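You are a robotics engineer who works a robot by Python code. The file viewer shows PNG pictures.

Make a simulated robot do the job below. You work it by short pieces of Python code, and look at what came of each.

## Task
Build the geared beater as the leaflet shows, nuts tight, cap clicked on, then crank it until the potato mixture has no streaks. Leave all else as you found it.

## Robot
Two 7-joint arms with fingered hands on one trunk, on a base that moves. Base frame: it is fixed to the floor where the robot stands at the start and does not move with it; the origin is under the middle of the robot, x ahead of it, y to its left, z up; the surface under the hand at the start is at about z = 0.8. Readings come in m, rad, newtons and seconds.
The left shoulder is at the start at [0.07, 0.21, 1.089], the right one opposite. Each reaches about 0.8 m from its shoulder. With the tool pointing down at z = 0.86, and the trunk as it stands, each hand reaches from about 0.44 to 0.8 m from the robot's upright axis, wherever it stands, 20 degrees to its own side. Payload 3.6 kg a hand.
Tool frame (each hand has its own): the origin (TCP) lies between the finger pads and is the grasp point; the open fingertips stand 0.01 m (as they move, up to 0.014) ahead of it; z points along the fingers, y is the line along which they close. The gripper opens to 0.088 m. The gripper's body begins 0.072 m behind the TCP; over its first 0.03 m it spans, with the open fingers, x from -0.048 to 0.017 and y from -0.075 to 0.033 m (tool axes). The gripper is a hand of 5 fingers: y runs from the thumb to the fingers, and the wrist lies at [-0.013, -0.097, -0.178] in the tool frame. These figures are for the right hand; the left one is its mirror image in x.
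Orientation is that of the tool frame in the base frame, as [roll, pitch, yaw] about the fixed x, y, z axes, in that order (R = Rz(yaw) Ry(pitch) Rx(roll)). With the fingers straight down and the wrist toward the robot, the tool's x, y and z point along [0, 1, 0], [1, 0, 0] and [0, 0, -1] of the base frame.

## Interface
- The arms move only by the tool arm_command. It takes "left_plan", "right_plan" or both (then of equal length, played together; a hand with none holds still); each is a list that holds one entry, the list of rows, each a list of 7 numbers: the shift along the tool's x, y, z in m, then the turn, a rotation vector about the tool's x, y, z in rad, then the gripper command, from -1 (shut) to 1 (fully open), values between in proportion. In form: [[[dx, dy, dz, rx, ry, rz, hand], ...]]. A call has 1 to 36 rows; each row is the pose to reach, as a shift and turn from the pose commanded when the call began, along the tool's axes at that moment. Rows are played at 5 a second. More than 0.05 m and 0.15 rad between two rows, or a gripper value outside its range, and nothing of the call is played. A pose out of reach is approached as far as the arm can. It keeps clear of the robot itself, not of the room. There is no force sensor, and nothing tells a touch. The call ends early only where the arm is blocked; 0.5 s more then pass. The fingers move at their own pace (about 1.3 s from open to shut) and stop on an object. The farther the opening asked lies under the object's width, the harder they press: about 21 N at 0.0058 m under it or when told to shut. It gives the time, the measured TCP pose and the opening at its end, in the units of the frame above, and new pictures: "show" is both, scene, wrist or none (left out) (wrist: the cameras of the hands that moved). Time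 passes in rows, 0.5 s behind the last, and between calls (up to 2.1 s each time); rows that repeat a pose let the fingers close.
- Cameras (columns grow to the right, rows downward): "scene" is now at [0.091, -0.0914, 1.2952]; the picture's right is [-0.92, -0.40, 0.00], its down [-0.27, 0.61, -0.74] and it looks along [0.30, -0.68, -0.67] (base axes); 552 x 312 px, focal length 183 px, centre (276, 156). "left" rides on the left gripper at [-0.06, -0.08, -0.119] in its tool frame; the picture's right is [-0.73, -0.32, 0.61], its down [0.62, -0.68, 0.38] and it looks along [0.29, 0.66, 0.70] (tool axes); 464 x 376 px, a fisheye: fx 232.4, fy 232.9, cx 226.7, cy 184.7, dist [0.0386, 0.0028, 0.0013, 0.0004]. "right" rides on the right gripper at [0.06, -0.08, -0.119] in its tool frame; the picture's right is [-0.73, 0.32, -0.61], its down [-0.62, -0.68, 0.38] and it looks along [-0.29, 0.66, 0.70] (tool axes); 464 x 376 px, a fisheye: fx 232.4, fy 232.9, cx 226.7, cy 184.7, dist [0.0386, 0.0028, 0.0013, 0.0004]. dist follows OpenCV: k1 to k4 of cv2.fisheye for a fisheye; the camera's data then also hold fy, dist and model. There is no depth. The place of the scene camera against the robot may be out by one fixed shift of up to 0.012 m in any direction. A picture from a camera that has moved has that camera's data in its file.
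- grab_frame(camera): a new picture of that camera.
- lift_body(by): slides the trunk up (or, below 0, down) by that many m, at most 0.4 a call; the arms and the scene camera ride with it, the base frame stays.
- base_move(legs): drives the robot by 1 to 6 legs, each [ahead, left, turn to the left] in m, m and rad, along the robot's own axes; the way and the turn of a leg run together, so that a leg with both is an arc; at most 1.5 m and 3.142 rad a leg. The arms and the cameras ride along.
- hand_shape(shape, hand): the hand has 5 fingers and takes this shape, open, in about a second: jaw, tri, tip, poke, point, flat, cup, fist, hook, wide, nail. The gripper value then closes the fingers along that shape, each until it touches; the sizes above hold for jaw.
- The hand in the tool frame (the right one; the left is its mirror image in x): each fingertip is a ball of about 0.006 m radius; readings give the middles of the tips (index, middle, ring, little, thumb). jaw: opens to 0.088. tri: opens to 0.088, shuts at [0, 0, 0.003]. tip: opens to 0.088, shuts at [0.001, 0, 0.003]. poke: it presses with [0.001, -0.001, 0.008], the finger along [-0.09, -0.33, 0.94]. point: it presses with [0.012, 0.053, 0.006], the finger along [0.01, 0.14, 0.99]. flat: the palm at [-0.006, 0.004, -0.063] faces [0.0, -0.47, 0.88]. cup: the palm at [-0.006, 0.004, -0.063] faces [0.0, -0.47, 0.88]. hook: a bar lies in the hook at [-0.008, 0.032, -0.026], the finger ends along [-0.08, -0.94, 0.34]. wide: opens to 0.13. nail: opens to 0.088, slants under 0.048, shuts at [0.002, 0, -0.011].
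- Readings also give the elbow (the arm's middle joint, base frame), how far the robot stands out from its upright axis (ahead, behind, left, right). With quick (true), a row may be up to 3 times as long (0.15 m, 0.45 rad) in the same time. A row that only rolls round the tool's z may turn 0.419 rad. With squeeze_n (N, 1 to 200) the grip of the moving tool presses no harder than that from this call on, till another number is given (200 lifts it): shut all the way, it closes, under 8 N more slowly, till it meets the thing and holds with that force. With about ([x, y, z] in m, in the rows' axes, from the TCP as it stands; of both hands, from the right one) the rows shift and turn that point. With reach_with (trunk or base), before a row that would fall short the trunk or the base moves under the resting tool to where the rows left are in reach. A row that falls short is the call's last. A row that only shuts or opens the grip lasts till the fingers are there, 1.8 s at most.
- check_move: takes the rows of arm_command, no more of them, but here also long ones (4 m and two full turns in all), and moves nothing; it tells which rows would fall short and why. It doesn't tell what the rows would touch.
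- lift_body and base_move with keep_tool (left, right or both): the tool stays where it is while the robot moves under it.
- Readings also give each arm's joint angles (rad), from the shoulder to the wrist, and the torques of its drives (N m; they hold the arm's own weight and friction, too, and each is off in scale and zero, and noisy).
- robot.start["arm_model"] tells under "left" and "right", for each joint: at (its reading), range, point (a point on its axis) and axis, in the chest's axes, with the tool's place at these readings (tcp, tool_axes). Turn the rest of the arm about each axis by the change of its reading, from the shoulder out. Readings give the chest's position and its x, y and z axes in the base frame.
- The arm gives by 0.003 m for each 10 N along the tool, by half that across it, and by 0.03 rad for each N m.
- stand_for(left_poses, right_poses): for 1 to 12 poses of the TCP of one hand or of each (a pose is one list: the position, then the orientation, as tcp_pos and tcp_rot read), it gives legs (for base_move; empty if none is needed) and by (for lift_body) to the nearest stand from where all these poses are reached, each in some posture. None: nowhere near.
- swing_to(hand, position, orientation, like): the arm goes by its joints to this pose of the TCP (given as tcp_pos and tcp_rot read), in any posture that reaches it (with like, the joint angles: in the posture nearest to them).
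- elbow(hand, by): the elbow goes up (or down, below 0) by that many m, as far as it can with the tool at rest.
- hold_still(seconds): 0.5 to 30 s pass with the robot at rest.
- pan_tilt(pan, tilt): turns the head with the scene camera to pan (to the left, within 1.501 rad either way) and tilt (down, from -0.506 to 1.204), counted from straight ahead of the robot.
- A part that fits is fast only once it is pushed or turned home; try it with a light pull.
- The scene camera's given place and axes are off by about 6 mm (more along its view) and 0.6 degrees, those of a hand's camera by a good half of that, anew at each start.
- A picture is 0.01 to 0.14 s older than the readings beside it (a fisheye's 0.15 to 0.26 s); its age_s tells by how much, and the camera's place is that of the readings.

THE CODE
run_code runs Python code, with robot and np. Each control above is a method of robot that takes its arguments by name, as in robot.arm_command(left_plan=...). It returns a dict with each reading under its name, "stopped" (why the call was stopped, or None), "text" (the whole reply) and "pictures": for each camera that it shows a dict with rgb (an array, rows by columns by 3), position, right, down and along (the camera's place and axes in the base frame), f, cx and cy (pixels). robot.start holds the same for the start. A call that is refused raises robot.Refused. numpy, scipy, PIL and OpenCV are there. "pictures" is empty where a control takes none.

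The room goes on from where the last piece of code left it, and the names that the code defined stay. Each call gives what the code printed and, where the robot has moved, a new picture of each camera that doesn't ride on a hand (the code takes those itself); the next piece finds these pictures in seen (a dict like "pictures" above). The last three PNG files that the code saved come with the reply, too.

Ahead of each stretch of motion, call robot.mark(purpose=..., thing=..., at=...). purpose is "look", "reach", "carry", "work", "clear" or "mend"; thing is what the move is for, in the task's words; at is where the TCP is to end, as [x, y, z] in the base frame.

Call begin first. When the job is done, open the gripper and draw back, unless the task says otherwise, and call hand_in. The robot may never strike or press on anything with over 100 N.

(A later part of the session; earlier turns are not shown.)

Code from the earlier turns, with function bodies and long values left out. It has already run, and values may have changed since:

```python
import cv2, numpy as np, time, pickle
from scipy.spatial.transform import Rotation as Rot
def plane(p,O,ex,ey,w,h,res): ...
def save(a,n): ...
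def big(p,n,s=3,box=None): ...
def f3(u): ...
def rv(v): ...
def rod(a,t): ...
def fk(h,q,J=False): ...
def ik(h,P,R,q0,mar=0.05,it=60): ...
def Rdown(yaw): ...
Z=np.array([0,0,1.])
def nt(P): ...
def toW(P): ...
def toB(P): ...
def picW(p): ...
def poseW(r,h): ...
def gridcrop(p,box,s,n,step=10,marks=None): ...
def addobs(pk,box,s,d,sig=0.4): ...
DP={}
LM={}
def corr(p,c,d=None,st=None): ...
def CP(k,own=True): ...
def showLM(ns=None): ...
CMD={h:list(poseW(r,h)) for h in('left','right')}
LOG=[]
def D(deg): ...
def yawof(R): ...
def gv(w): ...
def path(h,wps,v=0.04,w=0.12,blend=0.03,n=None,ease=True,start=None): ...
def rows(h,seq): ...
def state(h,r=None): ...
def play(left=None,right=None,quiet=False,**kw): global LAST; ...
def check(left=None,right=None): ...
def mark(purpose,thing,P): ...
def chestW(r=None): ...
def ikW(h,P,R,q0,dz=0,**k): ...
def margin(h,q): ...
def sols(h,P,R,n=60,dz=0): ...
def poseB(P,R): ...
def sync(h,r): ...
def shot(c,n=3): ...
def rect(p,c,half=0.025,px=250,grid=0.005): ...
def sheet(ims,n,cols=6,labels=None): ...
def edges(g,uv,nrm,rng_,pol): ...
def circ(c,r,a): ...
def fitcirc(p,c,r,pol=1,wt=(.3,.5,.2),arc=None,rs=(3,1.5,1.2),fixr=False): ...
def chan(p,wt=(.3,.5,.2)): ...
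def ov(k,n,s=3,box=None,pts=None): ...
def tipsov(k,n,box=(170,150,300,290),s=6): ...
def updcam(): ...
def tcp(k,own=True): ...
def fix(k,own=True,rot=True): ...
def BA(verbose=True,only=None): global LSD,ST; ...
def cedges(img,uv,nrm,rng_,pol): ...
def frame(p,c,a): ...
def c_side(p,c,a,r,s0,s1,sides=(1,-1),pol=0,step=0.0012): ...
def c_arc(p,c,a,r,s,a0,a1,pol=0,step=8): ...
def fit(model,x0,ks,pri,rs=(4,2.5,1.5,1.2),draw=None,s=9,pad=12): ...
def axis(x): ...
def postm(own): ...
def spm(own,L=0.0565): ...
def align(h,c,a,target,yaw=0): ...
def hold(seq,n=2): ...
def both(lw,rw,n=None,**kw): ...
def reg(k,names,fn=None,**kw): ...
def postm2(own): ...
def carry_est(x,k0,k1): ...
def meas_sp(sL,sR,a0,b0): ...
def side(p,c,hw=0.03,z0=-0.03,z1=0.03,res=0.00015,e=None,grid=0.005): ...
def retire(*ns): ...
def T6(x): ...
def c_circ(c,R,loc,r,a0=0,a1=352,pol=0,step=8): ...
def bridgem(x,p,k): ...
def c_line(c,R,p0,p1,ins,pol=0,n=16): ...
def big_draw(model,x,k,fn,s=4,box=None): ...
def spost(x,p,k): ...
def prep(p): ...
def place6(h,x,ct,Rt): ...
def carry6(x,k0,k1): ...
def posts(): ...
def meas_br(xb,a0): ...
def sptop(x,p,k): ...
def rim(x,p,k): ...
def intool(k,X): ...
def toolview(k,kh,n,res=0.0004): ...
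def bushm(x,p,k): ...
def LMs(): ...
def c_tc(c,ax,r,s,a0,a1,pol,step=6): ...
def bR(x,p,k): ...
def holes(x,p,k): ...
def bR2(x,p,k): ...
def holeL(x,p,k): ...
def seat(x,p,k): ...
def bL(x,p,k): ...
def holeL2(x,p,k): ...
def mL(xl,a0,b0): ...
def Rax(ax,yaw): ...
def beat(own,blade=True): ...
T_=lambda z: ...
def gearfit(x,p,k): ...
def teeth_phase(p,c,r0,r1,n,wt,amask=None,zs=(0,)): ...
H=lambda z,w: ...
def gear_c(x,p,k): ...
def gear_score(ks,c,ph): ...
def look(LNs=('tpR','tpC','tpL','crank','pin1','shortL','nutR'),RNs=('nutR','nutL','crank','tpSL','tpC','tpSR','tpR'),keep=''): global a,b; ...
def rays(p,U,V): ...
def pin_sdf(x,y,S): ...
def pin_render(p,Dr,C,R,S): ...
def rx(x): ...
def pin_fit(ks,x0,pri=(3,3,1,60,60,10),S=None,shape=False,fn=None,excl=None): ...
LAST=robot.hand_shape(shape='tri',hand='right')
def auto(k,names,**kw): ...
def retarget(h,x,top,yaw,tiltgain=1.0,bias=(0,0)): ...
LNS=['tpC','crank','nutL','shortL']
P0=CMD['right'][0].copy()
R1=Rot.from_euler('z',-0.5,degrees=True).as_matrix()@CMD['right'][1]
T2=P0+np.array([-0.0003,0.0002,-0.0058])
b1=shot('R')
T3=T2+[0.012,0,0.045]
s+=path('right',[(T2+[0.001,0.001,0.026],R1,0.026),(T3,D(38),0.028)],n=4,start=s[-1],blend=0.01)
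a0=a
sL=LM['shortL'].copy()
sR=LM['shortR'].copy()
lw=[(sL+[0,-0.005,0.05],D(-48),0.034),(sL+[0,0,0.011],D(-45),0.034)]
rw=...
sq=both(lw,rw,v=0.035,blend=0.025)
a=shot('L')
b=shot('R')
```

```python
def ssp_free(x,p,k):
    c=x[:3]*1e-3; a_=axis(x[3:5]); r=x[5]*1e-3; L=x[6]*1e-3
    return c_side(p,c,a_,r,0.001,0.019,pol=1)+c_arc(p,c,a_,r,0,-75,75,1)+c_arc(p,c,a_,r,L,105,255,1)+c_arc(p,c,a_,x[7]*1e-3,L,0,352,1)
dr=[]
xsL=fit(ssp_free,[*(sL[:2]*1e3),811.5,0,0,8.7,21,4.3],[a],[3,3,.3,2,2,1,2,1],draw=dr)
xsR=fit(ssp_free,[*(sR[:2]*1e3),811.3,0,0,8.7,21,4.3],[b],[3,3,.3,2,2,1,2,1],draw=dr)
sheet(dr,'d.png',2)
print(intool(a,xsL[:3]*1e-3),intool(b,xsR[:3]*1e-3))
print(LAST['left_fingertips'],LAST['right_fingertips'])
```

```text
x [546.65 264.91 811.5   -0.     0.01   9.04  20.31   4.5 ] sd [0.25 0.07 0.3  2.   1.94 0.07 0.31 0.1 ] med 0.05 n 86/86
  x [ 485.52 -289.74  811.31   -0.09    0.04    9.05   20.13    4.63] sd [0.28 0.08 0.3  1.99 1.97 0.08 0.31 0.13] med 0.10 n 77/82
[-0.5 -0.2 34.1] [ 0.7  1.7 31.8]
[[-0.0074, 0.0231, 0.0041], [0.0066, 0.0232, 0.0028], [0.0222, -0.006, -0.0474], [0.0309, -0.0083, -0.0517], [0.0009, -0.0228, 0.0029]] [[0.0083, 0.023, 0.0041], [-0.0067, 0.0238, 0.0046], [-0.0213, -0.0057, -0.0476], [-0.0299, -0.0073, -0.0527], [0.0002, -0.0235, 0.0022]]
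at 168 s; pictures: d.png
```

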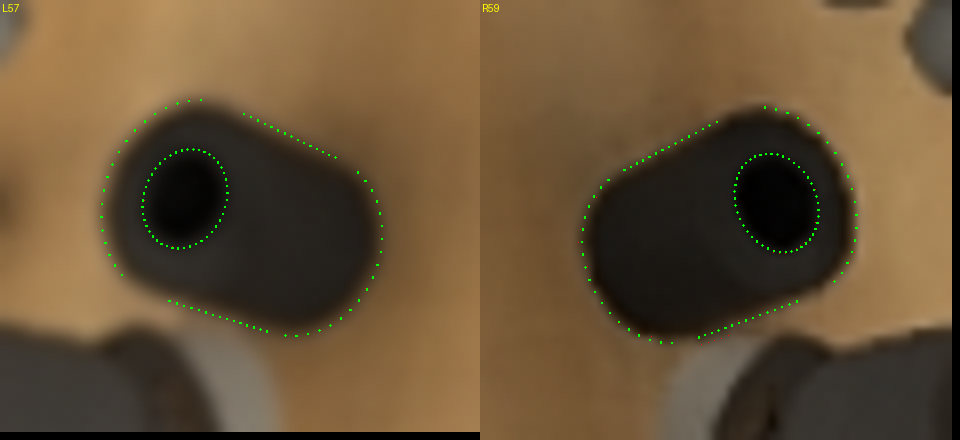

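```python
fix(a);fix(b); retire('shortL','shortR')
RL=D(-45);RR=D(45)
TL=np.r_[xsL[:2]*1e-3,0.8245]-RL@[0,0.0008,0]; TR=np.r_[xsR[:2]*1e-3,0.8243]-RR@[0,0.0008,0]
mark('reach','short spacers',TR)
sq=both([(TL,RL,0.028)],[(TR,RR,0.028)],n=4)
sq['left']+=[(TL,RL,0.028),(TL,RL,0.0),(TL,RL,0.0)]; sq['right']+=[(TR,RR,0.028),(TR,RR,0.0),(TR,RR,0.0)]
play(**sq,squeeze_n=8)
print(LAST['left_fingertips'],LAST['right_fingertips'])
ag=shot('L');bg=shot('R')
sheet([ov(ag,None,7,(190,170,300,280),{}),ov(bg,None,7,(160,170,270,280),{})],'z.png',2)
```

```text
fix L57 [0.8 0.5 2.1] [5.3 6.6 0.3]
fix R59 [-0.2 -1.  -0.1] [-0.3 -4.8  1. ]
l: at [546.9 265.1 822.4] yaw -45.1 meas-cmd [ 0.8 -0.4 -2.1] rot [-3. -5. -2.] w 8.3 q [1.342, 0.902, -2.004, 1.403, 1.967, -0.337, -0.625]
r: at [ 485.  -290.3  827.3] yaw 45.1 meas-cmd [0.1 0.  3. ] rot [-1.  5.  2.] w 9.8 q [1.403, 1.122, -2.108, 1.644, 1.822, -0.281, -0.532]
[[-0.0078, 0.0096, 0.004], [0.0082, 0.0106, 0.0033], [0.0211, -0.006, -0.0525], [0.0301, -0.0078, -0.0571], [-0.0002, -0.0119, 0.0029]] [[0.0078, 0.0079, 0.0028], [-0.0065, 0.0095, 0.0028], [-0.0206, -0.006, -0.0521], [-0.0305, -0.007, -0.0568], [-0.0004, -0.0137, 0.0021]]
at 172 s; pictures: scene, z.png
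```

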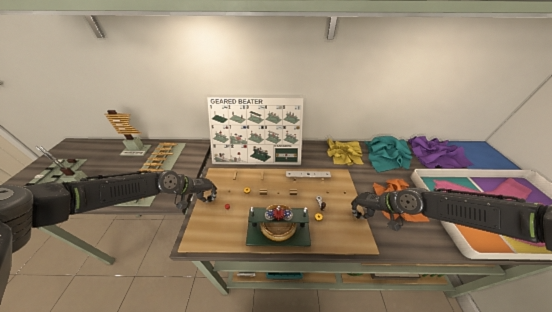

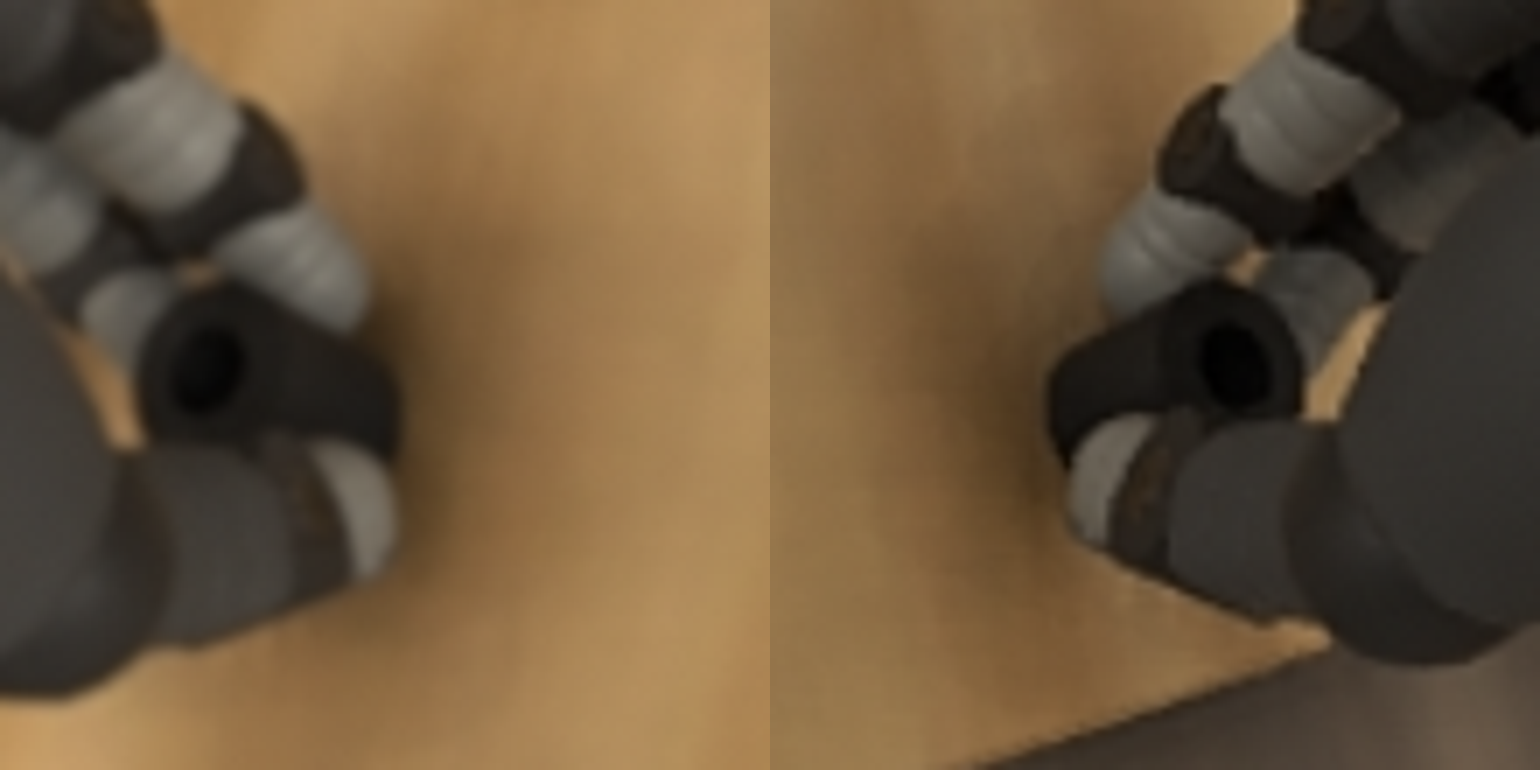

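```python
pL=LM['postL'].copy(); pR=LM['postR'].copy()
HL=np.r_[pL[:2],0.954]-RL@[0,0.001,0]; HR=np.r_[pR[:2],0.955]-RR@[0,0.0,0]
lw=[(TL+[-0.002,-0.004,0.04],None,None),(HL+[0.03,0.06,0.002],None,None),(HL+[0.002,0.004,0.003],None,None),(HL,None,None)]
rw=[(TR+[-0.001,0.004,0.04],None,None),(HR+[0.012,-0.07,0.002],None,None),(HR+[0.001,-0.004,0.003],None,None),(HR,None,None)]
sq=both(lw,rw,v=0.028,blend=0.03); print(len(sq['left']))
check(**sq)
mark('carry','short spacers',HR)
play(**hold(sq,2))
print(LAST['left_fingertips'],LAST['right_fingertips'])
a=shot('L');b=shot('R')
LNS=['tpC','tpL','tpR','tpSL','tpSR','crank','nutL','nutR']
reg(a,LNS); reg(b,LNS)
sheet([ov(a,None,2,pts={}),ov(b,None,2,pts={})],'ab.png',2)
```

```text
11
every row is in reach
left fingertips at the last pose, as now bent (base frame): [[0.316, -0.441, 0.948], [0.331, -0.435, 0.949], [0.335, -0.414, 1.004], [0.343, -0.409, 1.009], [0.314, -0.418, 0.949]]
right fingertips at the last pose, as now bent (base frame): [[0.269, -0.574, 0.954], [0.277, -0.587, 0.954], [0.269, -0.607, 1.009], [0.272, -0.615, 1.014], [0.252, -0.591, 0.955]]
l: at [442.2  81.5 954.3] yaw -45.1 meas-cmd [-0.4 -0.6  0.3] rot [-3. -5. -2.] w 8.0 q [1.583, 0.827, -1.943, 2.162, 0.869, -0.761, 0.845]
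r: at [444.2 -83.5 957.6] yaw 44.9 meas-cmd [ 1.2 -0.9  2.6] rot [ 5. -1. -1.] w 8.9 q [1.574, 0.881, -1.923, 2.176, 0.895, -0.764, 0.806]
[[-0.008, 0.0097, 0.0031], [0.0065, 0.0106, 0.0031], [0.021, -0.0028, -0.0543], [0.0312, -0.0042, -0.0592], [-0.0002, -0.0119, 0.0029]] [[0.0078, 0.0078, 0.0036], [-0.0065, 0.0095, 0.0028], [-0.0206, -0.0045, -0.0557], [-0.0305, -0.0031, -0.0587], [-0.0004, -0.0137, 0.0021]]
reg L59 5 [-0.8 -0.2  0.1 -0.2  0.8 -1. ] rms 0.10 []
reg R61 5 [0.3 0.4 0.  0.3 0.  0.4] rms 0.07 []
at 175 s; pictures: scene, ab.png
```

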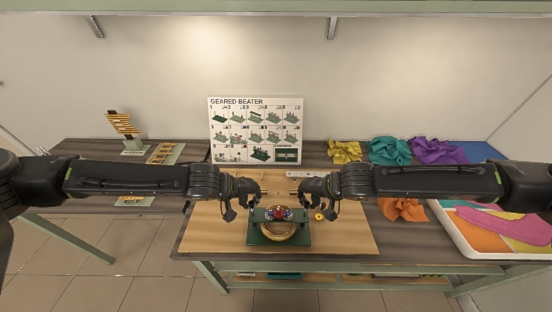

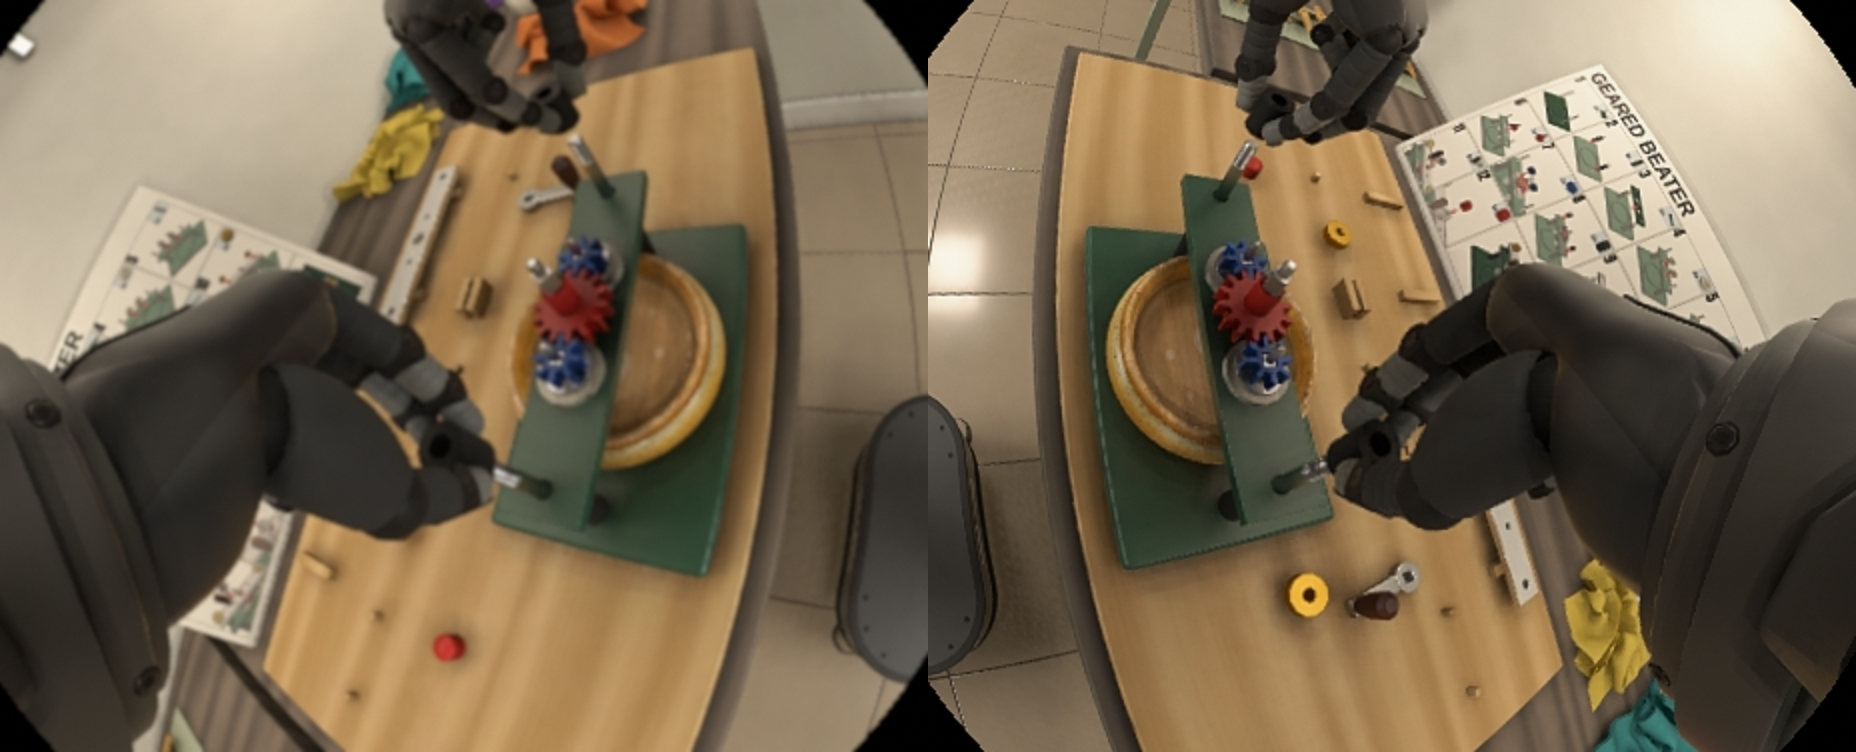

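```python
def ssp(own):
    def m(x,p,k):
        c=x[:3]*1e-3; a_=axis(x[3:5]); r=0.00904; L=0.0202
        sg=1 if own=='L' else -1
        if k[0]==own:
            return c_arc(p,c,a_,0.00455,L,0,352,1)+c_arc(p,c,a_,r,0,*( (10,80) if sg==1 else (-80,-10)),1)+c_side(p,c,a_,r,0.001,0.016,(sg,),1)+c_arc(p,c,a_,r,L,*( (100,215) if sg==1 else (145,260)),1)
        return c_arc(p,c,a_,0.00455,L,0,352,1,step=15)+c_arc(p,c,a_,r,0,*((-10,85) if sg==-1 else (-85,10)),1)+c_side(p,c,a_,r,0.001,0.018,(-sg,),1)+c_arc(p,c,a_,r,L,110,250,1)
    return m
def postm3(x,p,k): return c_side(p,x[:3]*1e-3,Z,x[3]*1e-3,-0.038,-0.004)
dr=[]
P,R=tcp(a); x0=[*((P+R@[0,0.001,0.0115])*1e3),0,0]; xL=fit(ssp('L'),x0,[a,b],[2,2,2,50,50],draw=dr); print(intool(a,xL[:3]*1e-3))
P,R=tcp(b); x0=[*((P+R@[0,-0.001,0.0145])*1e3),0,0]; xR=fit(ssp('R'),x0,[a,b],[2,2,2,50,50],draw=dr); print(intool(b,xR[:3]*1e-3))
qL=fit(postm3,[*(pL*1e3),4],[a,b],[2,2,.01,.3],draw=dr); qR=fit(postm3,[*(pR*1e3),4],[a,b],[2,2,.01,.3],draw=dr)
sheet(dr,'d.png',4)
```

```text
x [443.12  81.97 943.18 -26.27 -25.05] sd [ 0.18  0.16  0.15 13.75 13.58] med 0.17 n 69/81
[ 0.1  0.4 10.5]
  x [443.78 -84.33 942.61  -4.16  26.32] sd [ 0.18  0.14  0.12 14.25 11.19] med 0.19 n 90/93
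[-0.5 -1.4 13.9]
  x [443.09  81.68 932.71   3.66] sd [0.11 0.07 0.01 0.06] med 0.30 n 98/113
  x [443.4  -82.57 932.66   4.01] sd [0.09 0.06 0.01 0.05] med 0.10 n 103/111
at 175 s; pictures: d.png
```

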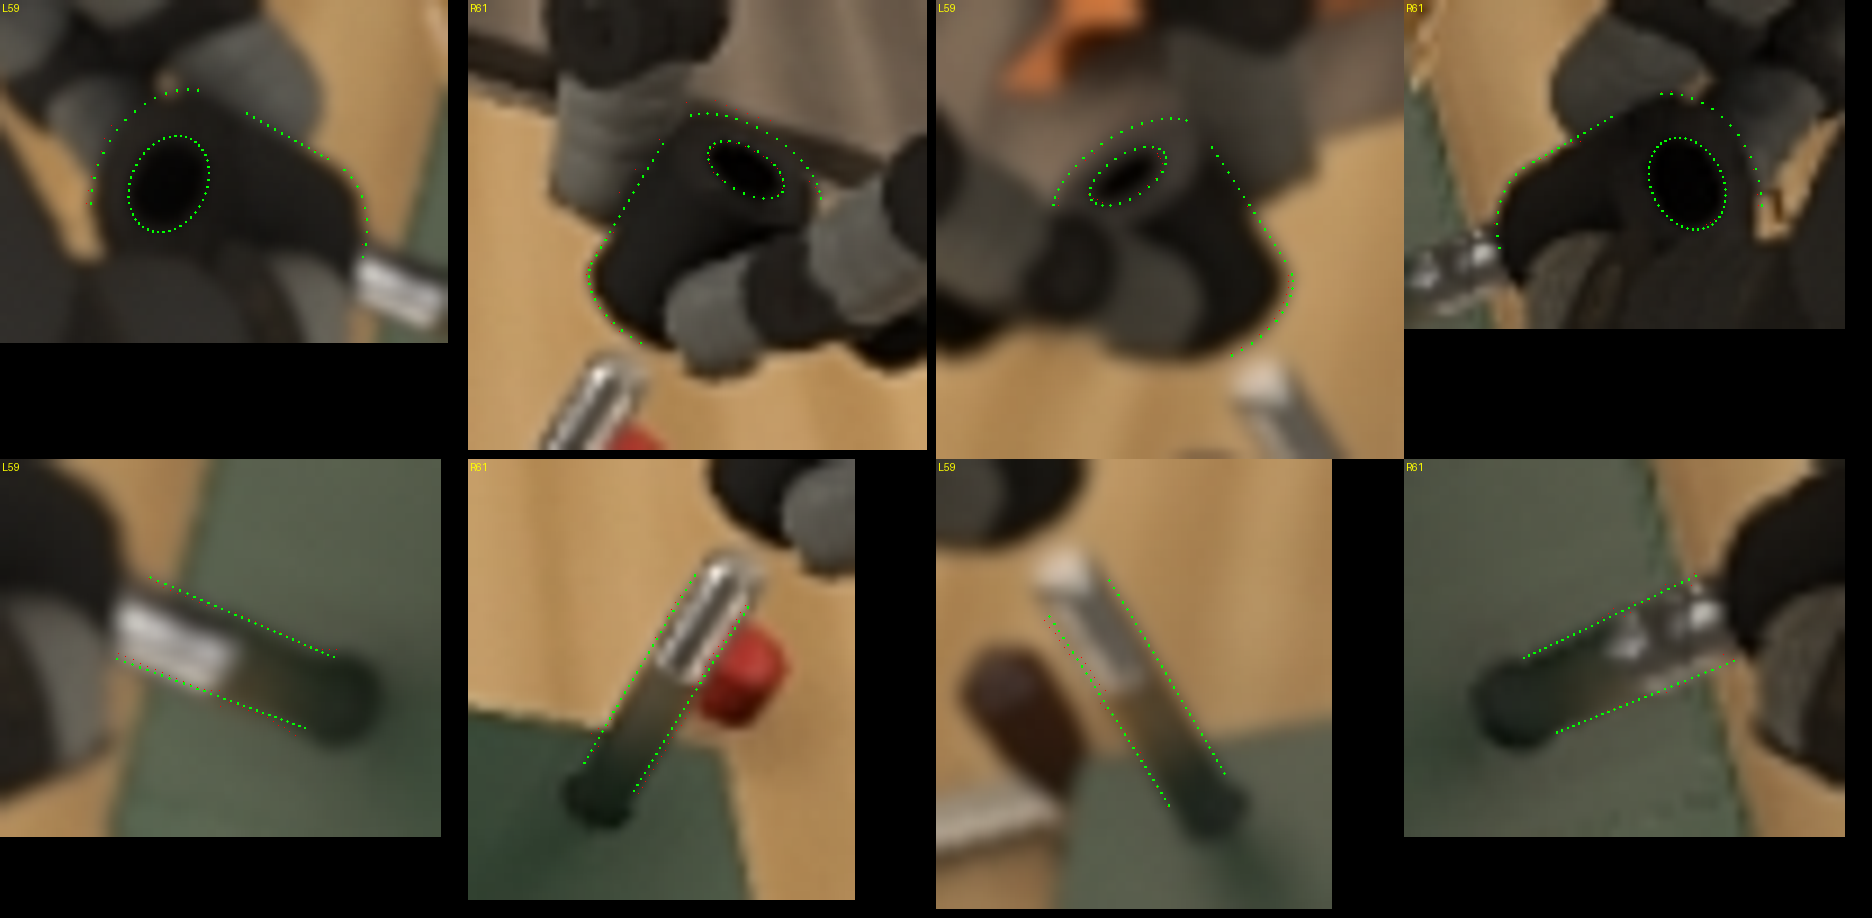

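```python
fix(a);fix(b)
tL=np.r_[qL[:2]*1e-3,0.9358]; tR=np.r_[qR[:2]*1e-3,0.9358]
AL=align('left',xL[:3]*1e-3,axis(xL[3:5]*0.6),tL); AR=align('right',xR[:3]*1e-3,axis(xR[3:5]*0.6),tR)
mark('carry','short spacers',AR[0])
play(**hold(both([(*AL,None)],[(*AR,None)],n=3),2))
a0,b0=a,b; a=shot('L');b=shot('R'); reg(a,LNS); reg(b,LNS)
dr=[]
xL=fit(ssp('L'),carry_est(xL,a0,a),[a,b],[1,1,1,15,15],draw=dr); print(intool(a,xL[:3]*1e-3))
xR=fit(ssp('R'),carry_est(xR,b0,b),[a,b],[1,1,1,15,15],draw=dr); print(intool(b,xR[:3]*1e-3))
def postm3(x,p,k): return c_side(p,x[:3]*1e-3,Z,x[3]*1e-3,-0.038,-0.012)
qL=fit(postm3,[*(pL*1e3),4],[a,b],[2,2,.01,.3],draw=dr); qR=fit(postm3,[*(pR*1e3),4],[a,b],[2,2,.01,.3],draw=dr)
sheet(dr,'d.png',4)
```

```text
fix L59 [ 0.1  0.1 -0.3] [-2.3 -3.4 -1.4]
fix R61 [ 1.4 -0.5  1.6] [5.6 0.1 0.2]
l: at [441.8  81.4 945.3] yaw -45.1 meas-cmd [-1.1 -0.6 -1. ] rot [ 3. -5.  0.] w 8.3 q [1.56, 0.831, -1.946, 2.149, 0.862, -0.738, 0.841]
r: at [445.2 -81.1 948. ] yaw 45.0 meas-cmd [ 1.1  0.4 -1.8] rot [-7. -0. -0.] w 8.9 q [1.553, 0.876, -1.923, 2.166, 0.873, -0.752, 0.817]
reg L60 5 [-0.3 -0.7 -0.  -0.9  0.4 -1. ] rms 0.04 []
reg R62 5 [ 0.5  0.2 -0.7 -0.3  0.1 -0.2] rms 0.04 []
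  x [442.01  82.01 935.57 -17.45 -11.46] sd [ 0.15  0.12  0.13 10.02  9.91] med 0.10 n 81/84
[-0.1  0.   9.8]
  x [444.36 -82.1  935.52   2.73  21.13] sd [ 0.14  0.12  0.12 10.45  9.74] med 0.14 n 77/89
[-0.8 -1.1 14.6]
  x [443.41  81.76 932.71   3.94] sd [0.11 0.07 0.01 0.06] med 0.17 n 72/86
  x [443.62 -82.42 932.66   3.99] sd [0.1  0.06 0.01 0.05] med 0.07 n 85/87
at 176 s; pictures: scene, d.png
```

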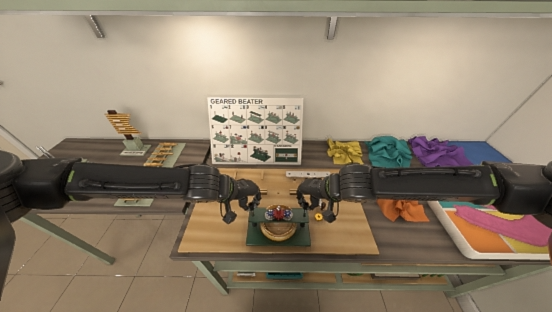

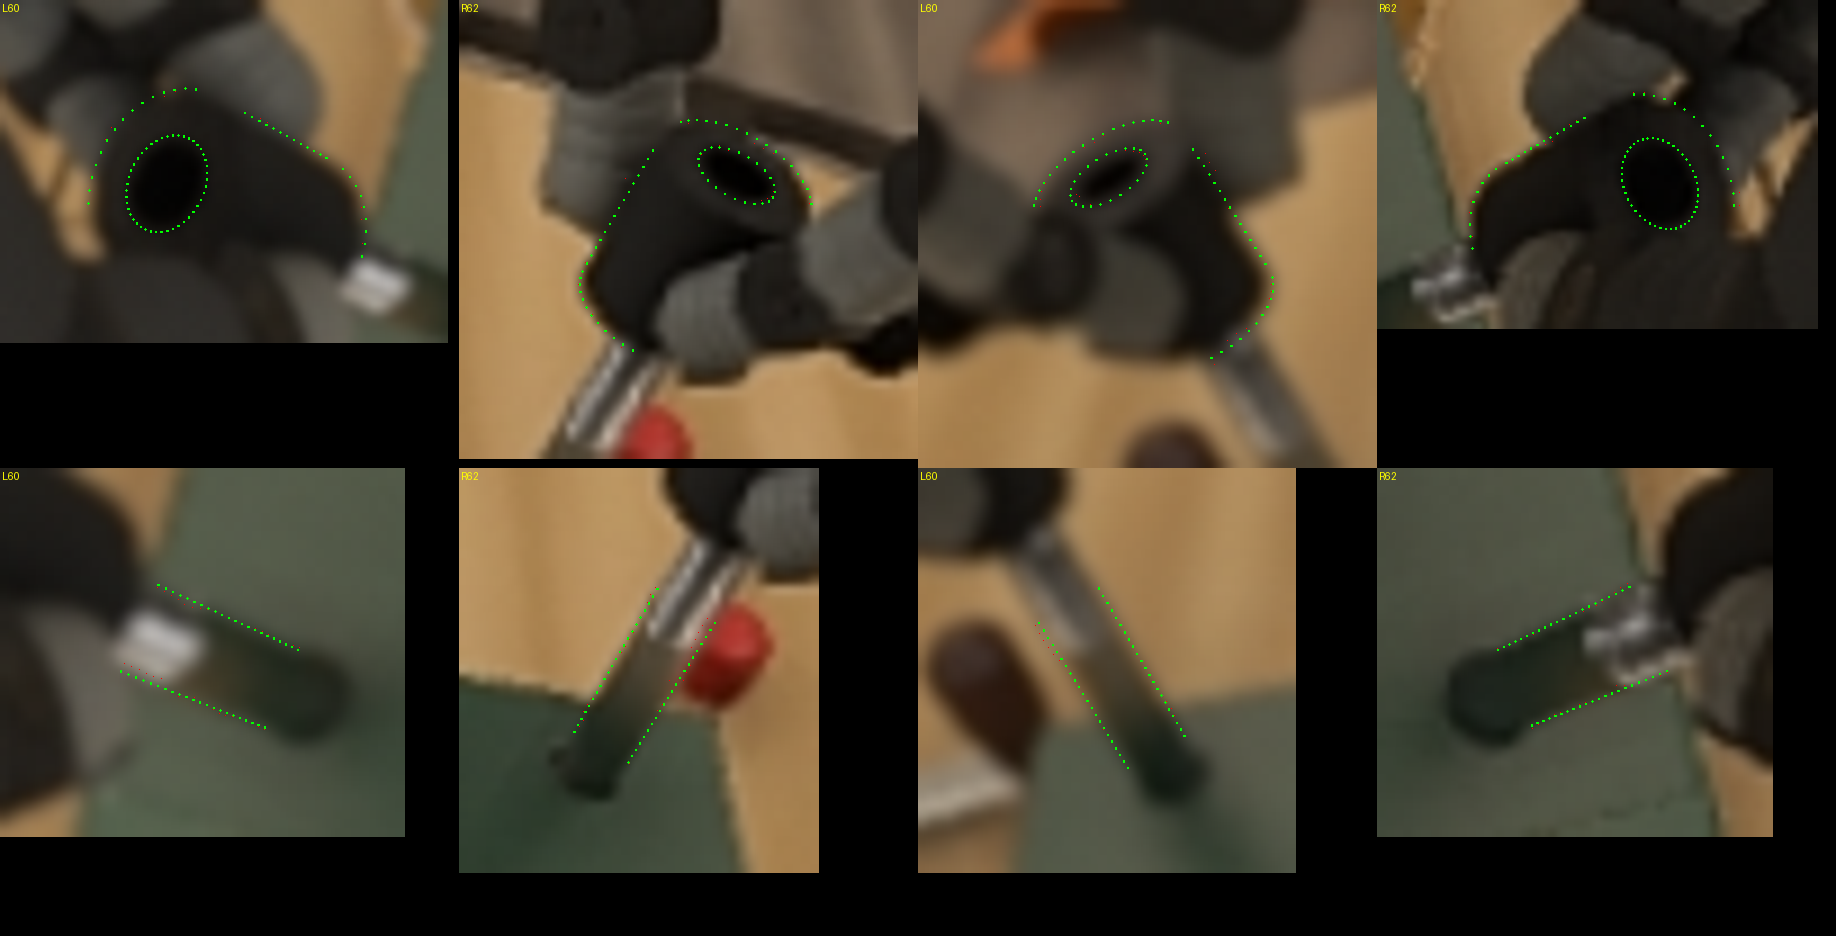

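```python
fix(a);fix(b)
PL0,PR0=CMD['left'][0].copy(),CMD['right'][0].copy()
dL=np.r_[(qL[:2]-xL[:2])*0.8e-3,0]; dR=np.r_[(qR[:2]-xR[:2])*0.8e-3,0]
mark('carry','short spacers',PR0+dR+[0,0,-0.011])
zs=[-0.001,-0.003,-0.0055,-0.008,-0.011]
play(left=hold([(PL0+dL+[0,0,z],CMD['left'][1],0.0) for z in zs],2),right=hold([(PR0+dR+[0,0,z],CMD['right'][1],0.0) for z in zs],2))
print(LAST['left_fingertips'],LAST['right_fingertips'])
a0,b0=a,b; a=shot('L');b=shot('R'); reg(a,LNS); reg(b,LNS)
dr=[]
xL=fit(ssp('L'),carry_est(xL,a0,a),[a,b],[2,2,2,40,40],draw=dr); print(intool(a,xL[:3]*1e-3))
xR=fit(ssp('R'),carry_est(xR,b0,b),[a,b],[2,2,2,40,40],draw=dr); print(intool(b,xR[:3]*1e-3))
sheet(dr,'d.png',4)
```

```text
fix L60 [-0.7  0.2 -1. ] [ 3.  -5.4 -0. ]
fix R62 [0.5 0.5 0.4] [-7.7 -0.6 -0.5]
l: at [443.7  83.3 934.1] yaw -45.1 meas-cmd [ 0.4  1.2 -0.2] rot [0. 0. 0.] w 9.6 q [1.529, 0.822, -1.948, 2.129, 0.831, -0.726, 0.846]
r: at [442.7 -81.8 938.1] yaw 45.0 meas-cmd [-1.4 -0.6 -1. ] rot [1. 0. 0.] w 8.9 q [1.52, 0.874, -1.927, 2.152, 0.834, -0.738, 0.826]
[[-0.008, 0.0097, 0.0031], [0.0065, 0.0106, 0.0031], [0.021, -0.0028, -0.0543], [0.0312, -0.0042, -0.0592], [0.0001, -0.0123, 0.0027]] [[0.0078, 0.0078, 0.0036], [-0.0065, 0.0095, 0.0028], [-0.0206, -0.0045, -0.0557], [-0.0305, -0.0031, -0.0587], [-0.0004, -0.0137, 0.0021]]
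reg L61 5 [-1.  -0.1 -0.7  0.8  1.8 -1.1] rms 0.07 []
reg R63 5 [ 0.6 -0.2  0.7  0.5 -0.6 -0.5] rms 0.08 []
  x [443.28  82.68 923.45 -16.63 -39.42] sd [ 0.17  0.15  0.13 13.41 13.1 ] med 0.15 n 77/82
[ 0.5  0.6 10.7]
  x [442.83 -83.17 923.8   19.65  -3.55] sd [ 0.18  0.15  0.13 15.76 13.46] med 0.19 n 81/83
[-0.1 -1.5 14. ]
at 178 s; pictures: scene, d.png
```

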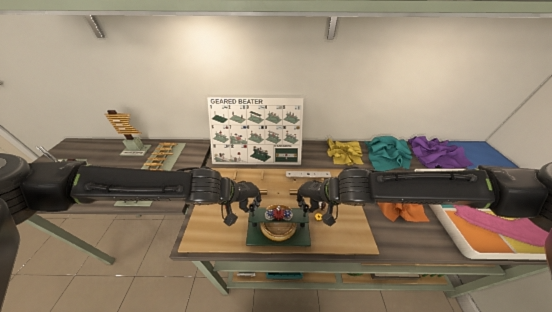

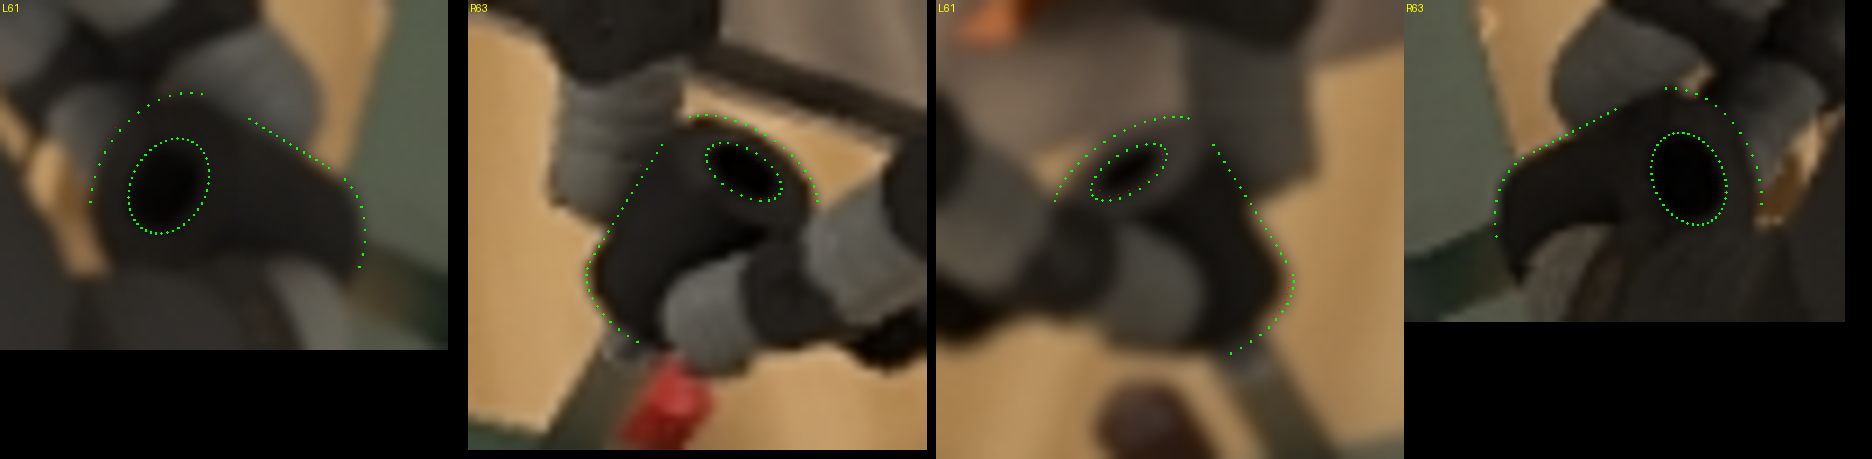

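```python
fix(a);fix(b)
PL0,PR0=CMD['left'][0].copy(),CMD['right'][0].copy(); RL,RR=CMD['left'][1].copy(),CMD['right'][1].copy()
EL=PL0+[0.0002,-0.0008,0.8915-xL[2]*1e-3]; ER=PR0+[0.0005,0.0005,0.8915-xR[2]*1e-3]
mark('carry','short spacers',ER)
sq=both([(EL,RL,None)],[(ER,RR,None)],n=6)
play(**sq)
print(LAST['left_fingertips'],LAST['right_fingertips'])
a0,b0=a,b; a=shot('L');b=shot('R')
sheet([ov(a,None,2,pts={}),ov(b,None,2,pts={})],'ab.png',2)
```

```text
fix L61 [-0.7  0.9 -0.1] [0.7 0.5 0.3]
fix R63 [-0.2 -1.  -1.3] [ 0.2 -1.5  0.6]
l: at [443.4  80.5 902.7] yaw -45.1 meas-cmd [ 0.6 -1.7  0.5] rot [-0. -0. -0.] w 9.5 q [1.442, 0.799, -1.948, 2.075, 0.742, -0.698, 0.867]
r: at [444.1 -81.  905. ] yaw 45.0 meas-cmd [-0.3  0.7 -0.5] rot [ 1.  2. -0.] w 8.6 q [1.429, 0.85, -1.927, 2.1, 0.738, -0.707, 0.852]
[[-0.008, 0.0097, 0.0031], [0.0065, 0.0106, 0.0031], [0.021, -0.0028, -0.0543], [0.0312, -0.0042, -0.0592], [0.0001, -0.0123, 0.0027]] [[0.0068, 0.0069, 0.004], [-0.0065, 0.0095, 0.0028], [-0.0206, -0.0045, -0.0557], [-0.0305, -0.0031, -0.0587], [-0.0004, -0.0137, 0.0021]]
at 180 s; pictures: scene, ab.png
```

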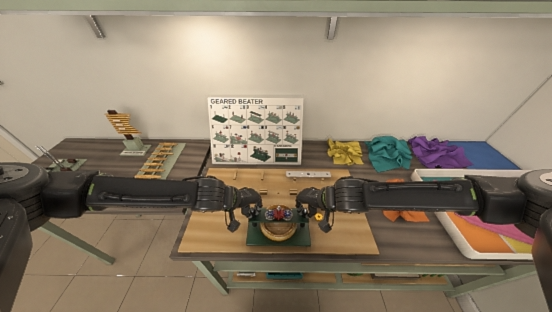

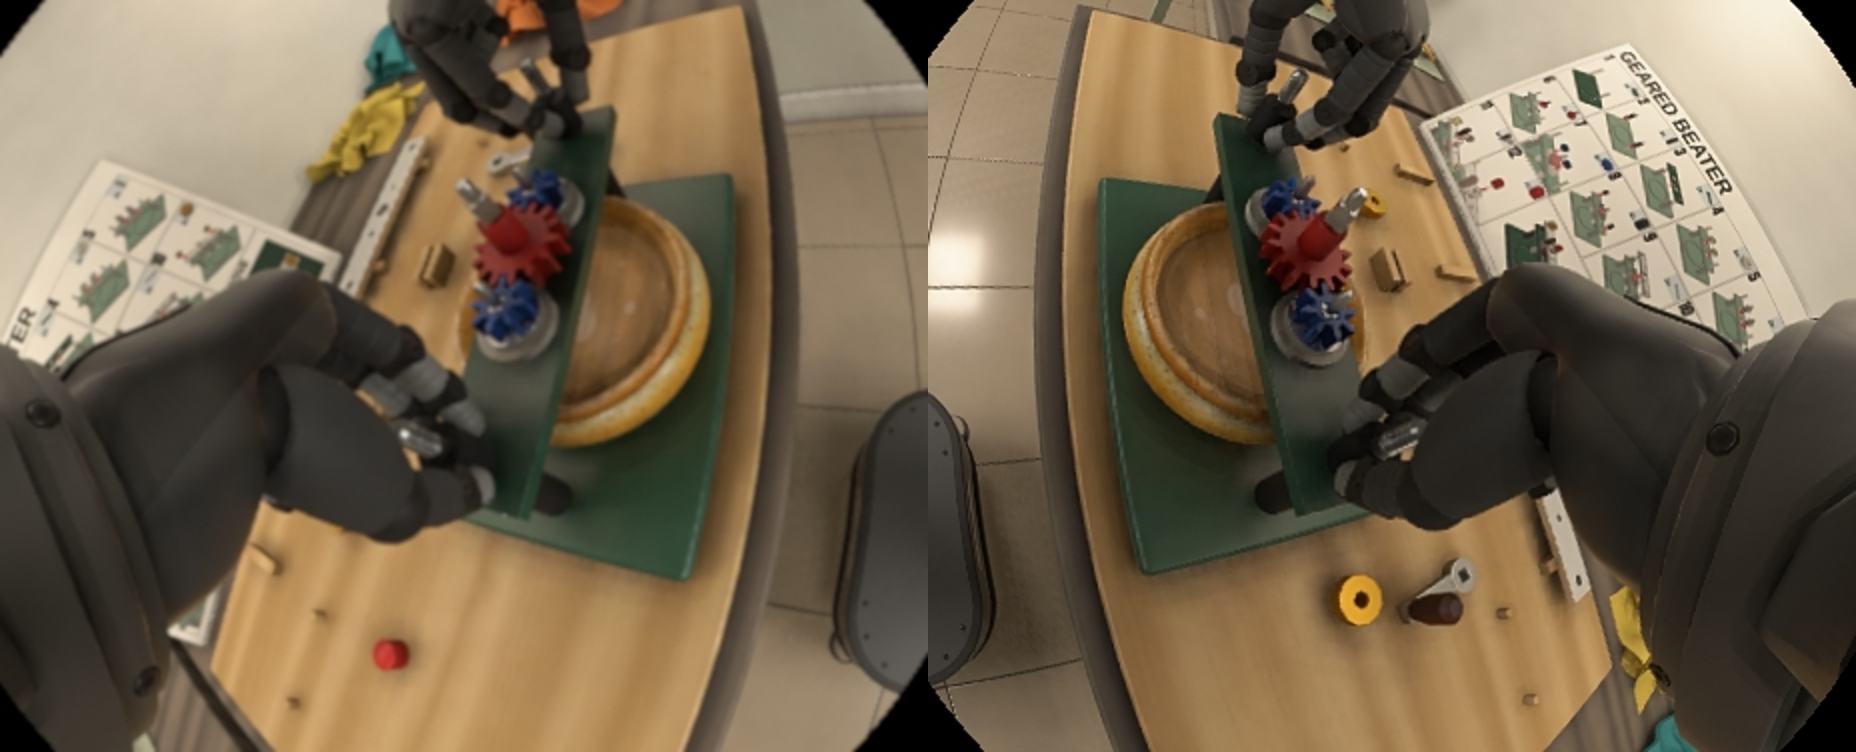

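```python
reg(a,LNS); reg(b,LNS)
c=LM['tpC']
ims=[rect(CP('R51'),c+[0,0.0,0],0.04,600),side(CP('R48'),c+[-0.015,0.03,-0.005],0.06,-0.02,0.02,res=0.0002,e=(0,-1,0)),side(CP(b),c+[-0.015,-0.06,-0.005],0.06,-0.02,0.02,res=0.0002,e=(0,-1,0)),side(CP('R51'),c+[-0.015,0.0,-0.005],0.06,-0.02,0.02,res=0.0002,e=(0,-1,0)),side(CP('R46'),c+[-0.015,0.05,-0.005],0.06,-0.02,0.02,res=0.0002,e=(0,-1,0)),side(CP(a),c+[-0.015,0.0,-0.005],0.06,-0.02,0.02,res=0.0002,e=(0,-1,0))]
sheet(ims,'r.png',3)
```

```text
reg L62 5 [ 0.3  0.2  0.3  0.1 -0.7 -0.1] rms 0.11 []
reg R64 5 [-0.5 -0.4 -0.6 -1.   0.7  0.8] rms 0.06 []
at 180 s; pictures: r.png
```

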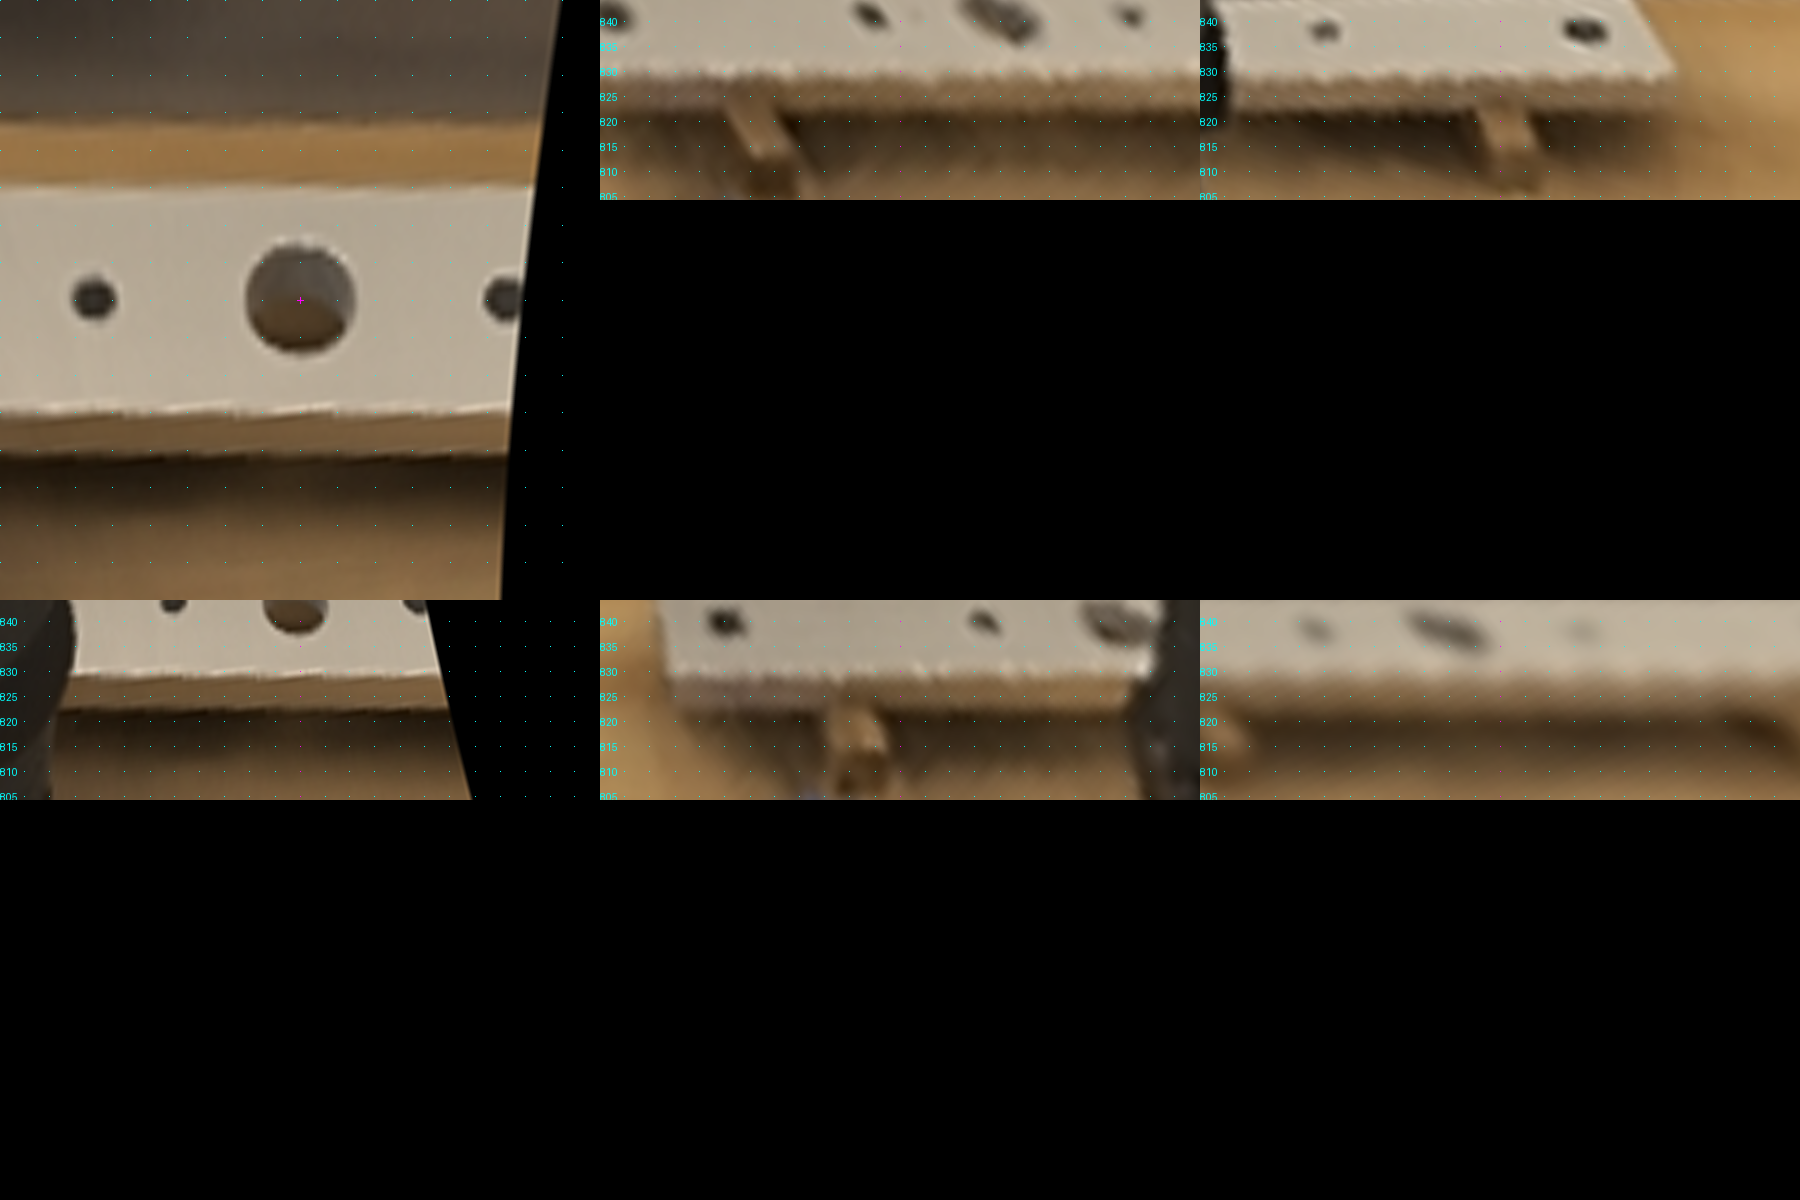

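```python
fix(a);fix(b)
PL0,PR0=CMD['left'][0].copy(),CMD['right'][0].copy(); RL,RR=CMD['left'][1].copy(),CMD['right'][1].copy()
mark('clear','short spacers',PR0+[0,0,0.04])
sl=[(PL0,RL,0.024)]; sr=[(PR0,RR,0.024)]
sl+=path('left',[(PL0+[0,0,0.042],RL,0.034)],n=3,ease=False,start=sl[-1]); sr+=path('right',[(PR0+[0,0,0.04],RR,0.034)],n=3,ease=False,start=sr[-1])
play(left=sl,right=sr,quiet=True)
tc=LM['tpC'].copy()
mark('reach','top plate',tc+[0,0,0.012])
rs=path('right',[((0.50,-0.095,0.955),D(38),0.04),((0.64,-0.128,0.90),D(5),0.048),(tc+[0,0,0.04],D(0),None),(tc+[0,0,0.012],D(0),None)],v=0.033,blend=0.025)
ls=path('left',[((0.452,0.11,0.955),D(-52),None),((0.462,0.185,0.94),D(-70),None)],n=7)
print(len(rs)); check(left=ls,right=rs)
play(left=ls,right=hold(rs,2))
a=shot('L');b=shot('R'); reg(a,LNS); reg(b,LNS)
sheet([ov(a,None,2,pts={}),ov(b,None,2,pts={})],'ab.png',2)
print(LAST['right_fingertips'])
```

```text
fix L62 [ 0.8 -1.1 -0.1] [-0.2 -1.1  1.4]
fix R64 [0.1 1.2 0.1] [-0.5  1.5 -0.1]
10
every row is in reach
left fingertips at the last pose, as now bent (base frame): [[0.366, -0.362, 0.936], [0.38, -0.362, 0.936], [0.394, -0.334, 0.986], [0.403, -0.332, 0.991], [0.373, -0.316, 0.936]]
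right fingertips at the last pose, as now bent (base frame): [[0.488, -0.708, 0.837], [0.482, -0.722, 0.837], [0.45, -0.725, 0.887], [0.447, -0.733, 0.893], [0.442, -0.699, 0.839]]
l: at [461.1 184.2 940.7] yaw -69.9 meas-cmd [-0.9 -0.8  0.7] rot [-4.  5.  1.] w 32.8 q [1.662, 1.031, -2.061, 1.906, 1.864, -0.583, -0.611]
r: at [ 673.9 -130.6  838.8] yaw 0.2 meas-cmd [ 1.  -0.2 -2.4] rot [-3.  6.  3.] w 47.5 q [1.299, 0.367, -1.847, 1.009, 0.911, -0.703, 1.096]
reg L63 2 [-0.4 -0.7  0.5 -1.5  0.1 -1.4] rms 0.07 []
reg R65 4 [ 0.1 -0.5  0.7 -0.2 -0.3  0.5] rms 0.10 []
[[0.0075, 0.0305, 0.0036], [-0.0071, 0.0298, 0.0044], [-0.0203, -0.006, -0.0457], [-0.0303, -0.0067, -0.0517], [-0.0007, -0.0298, 0.0022]]
at 185 s; pictures: scene, ab.png
```

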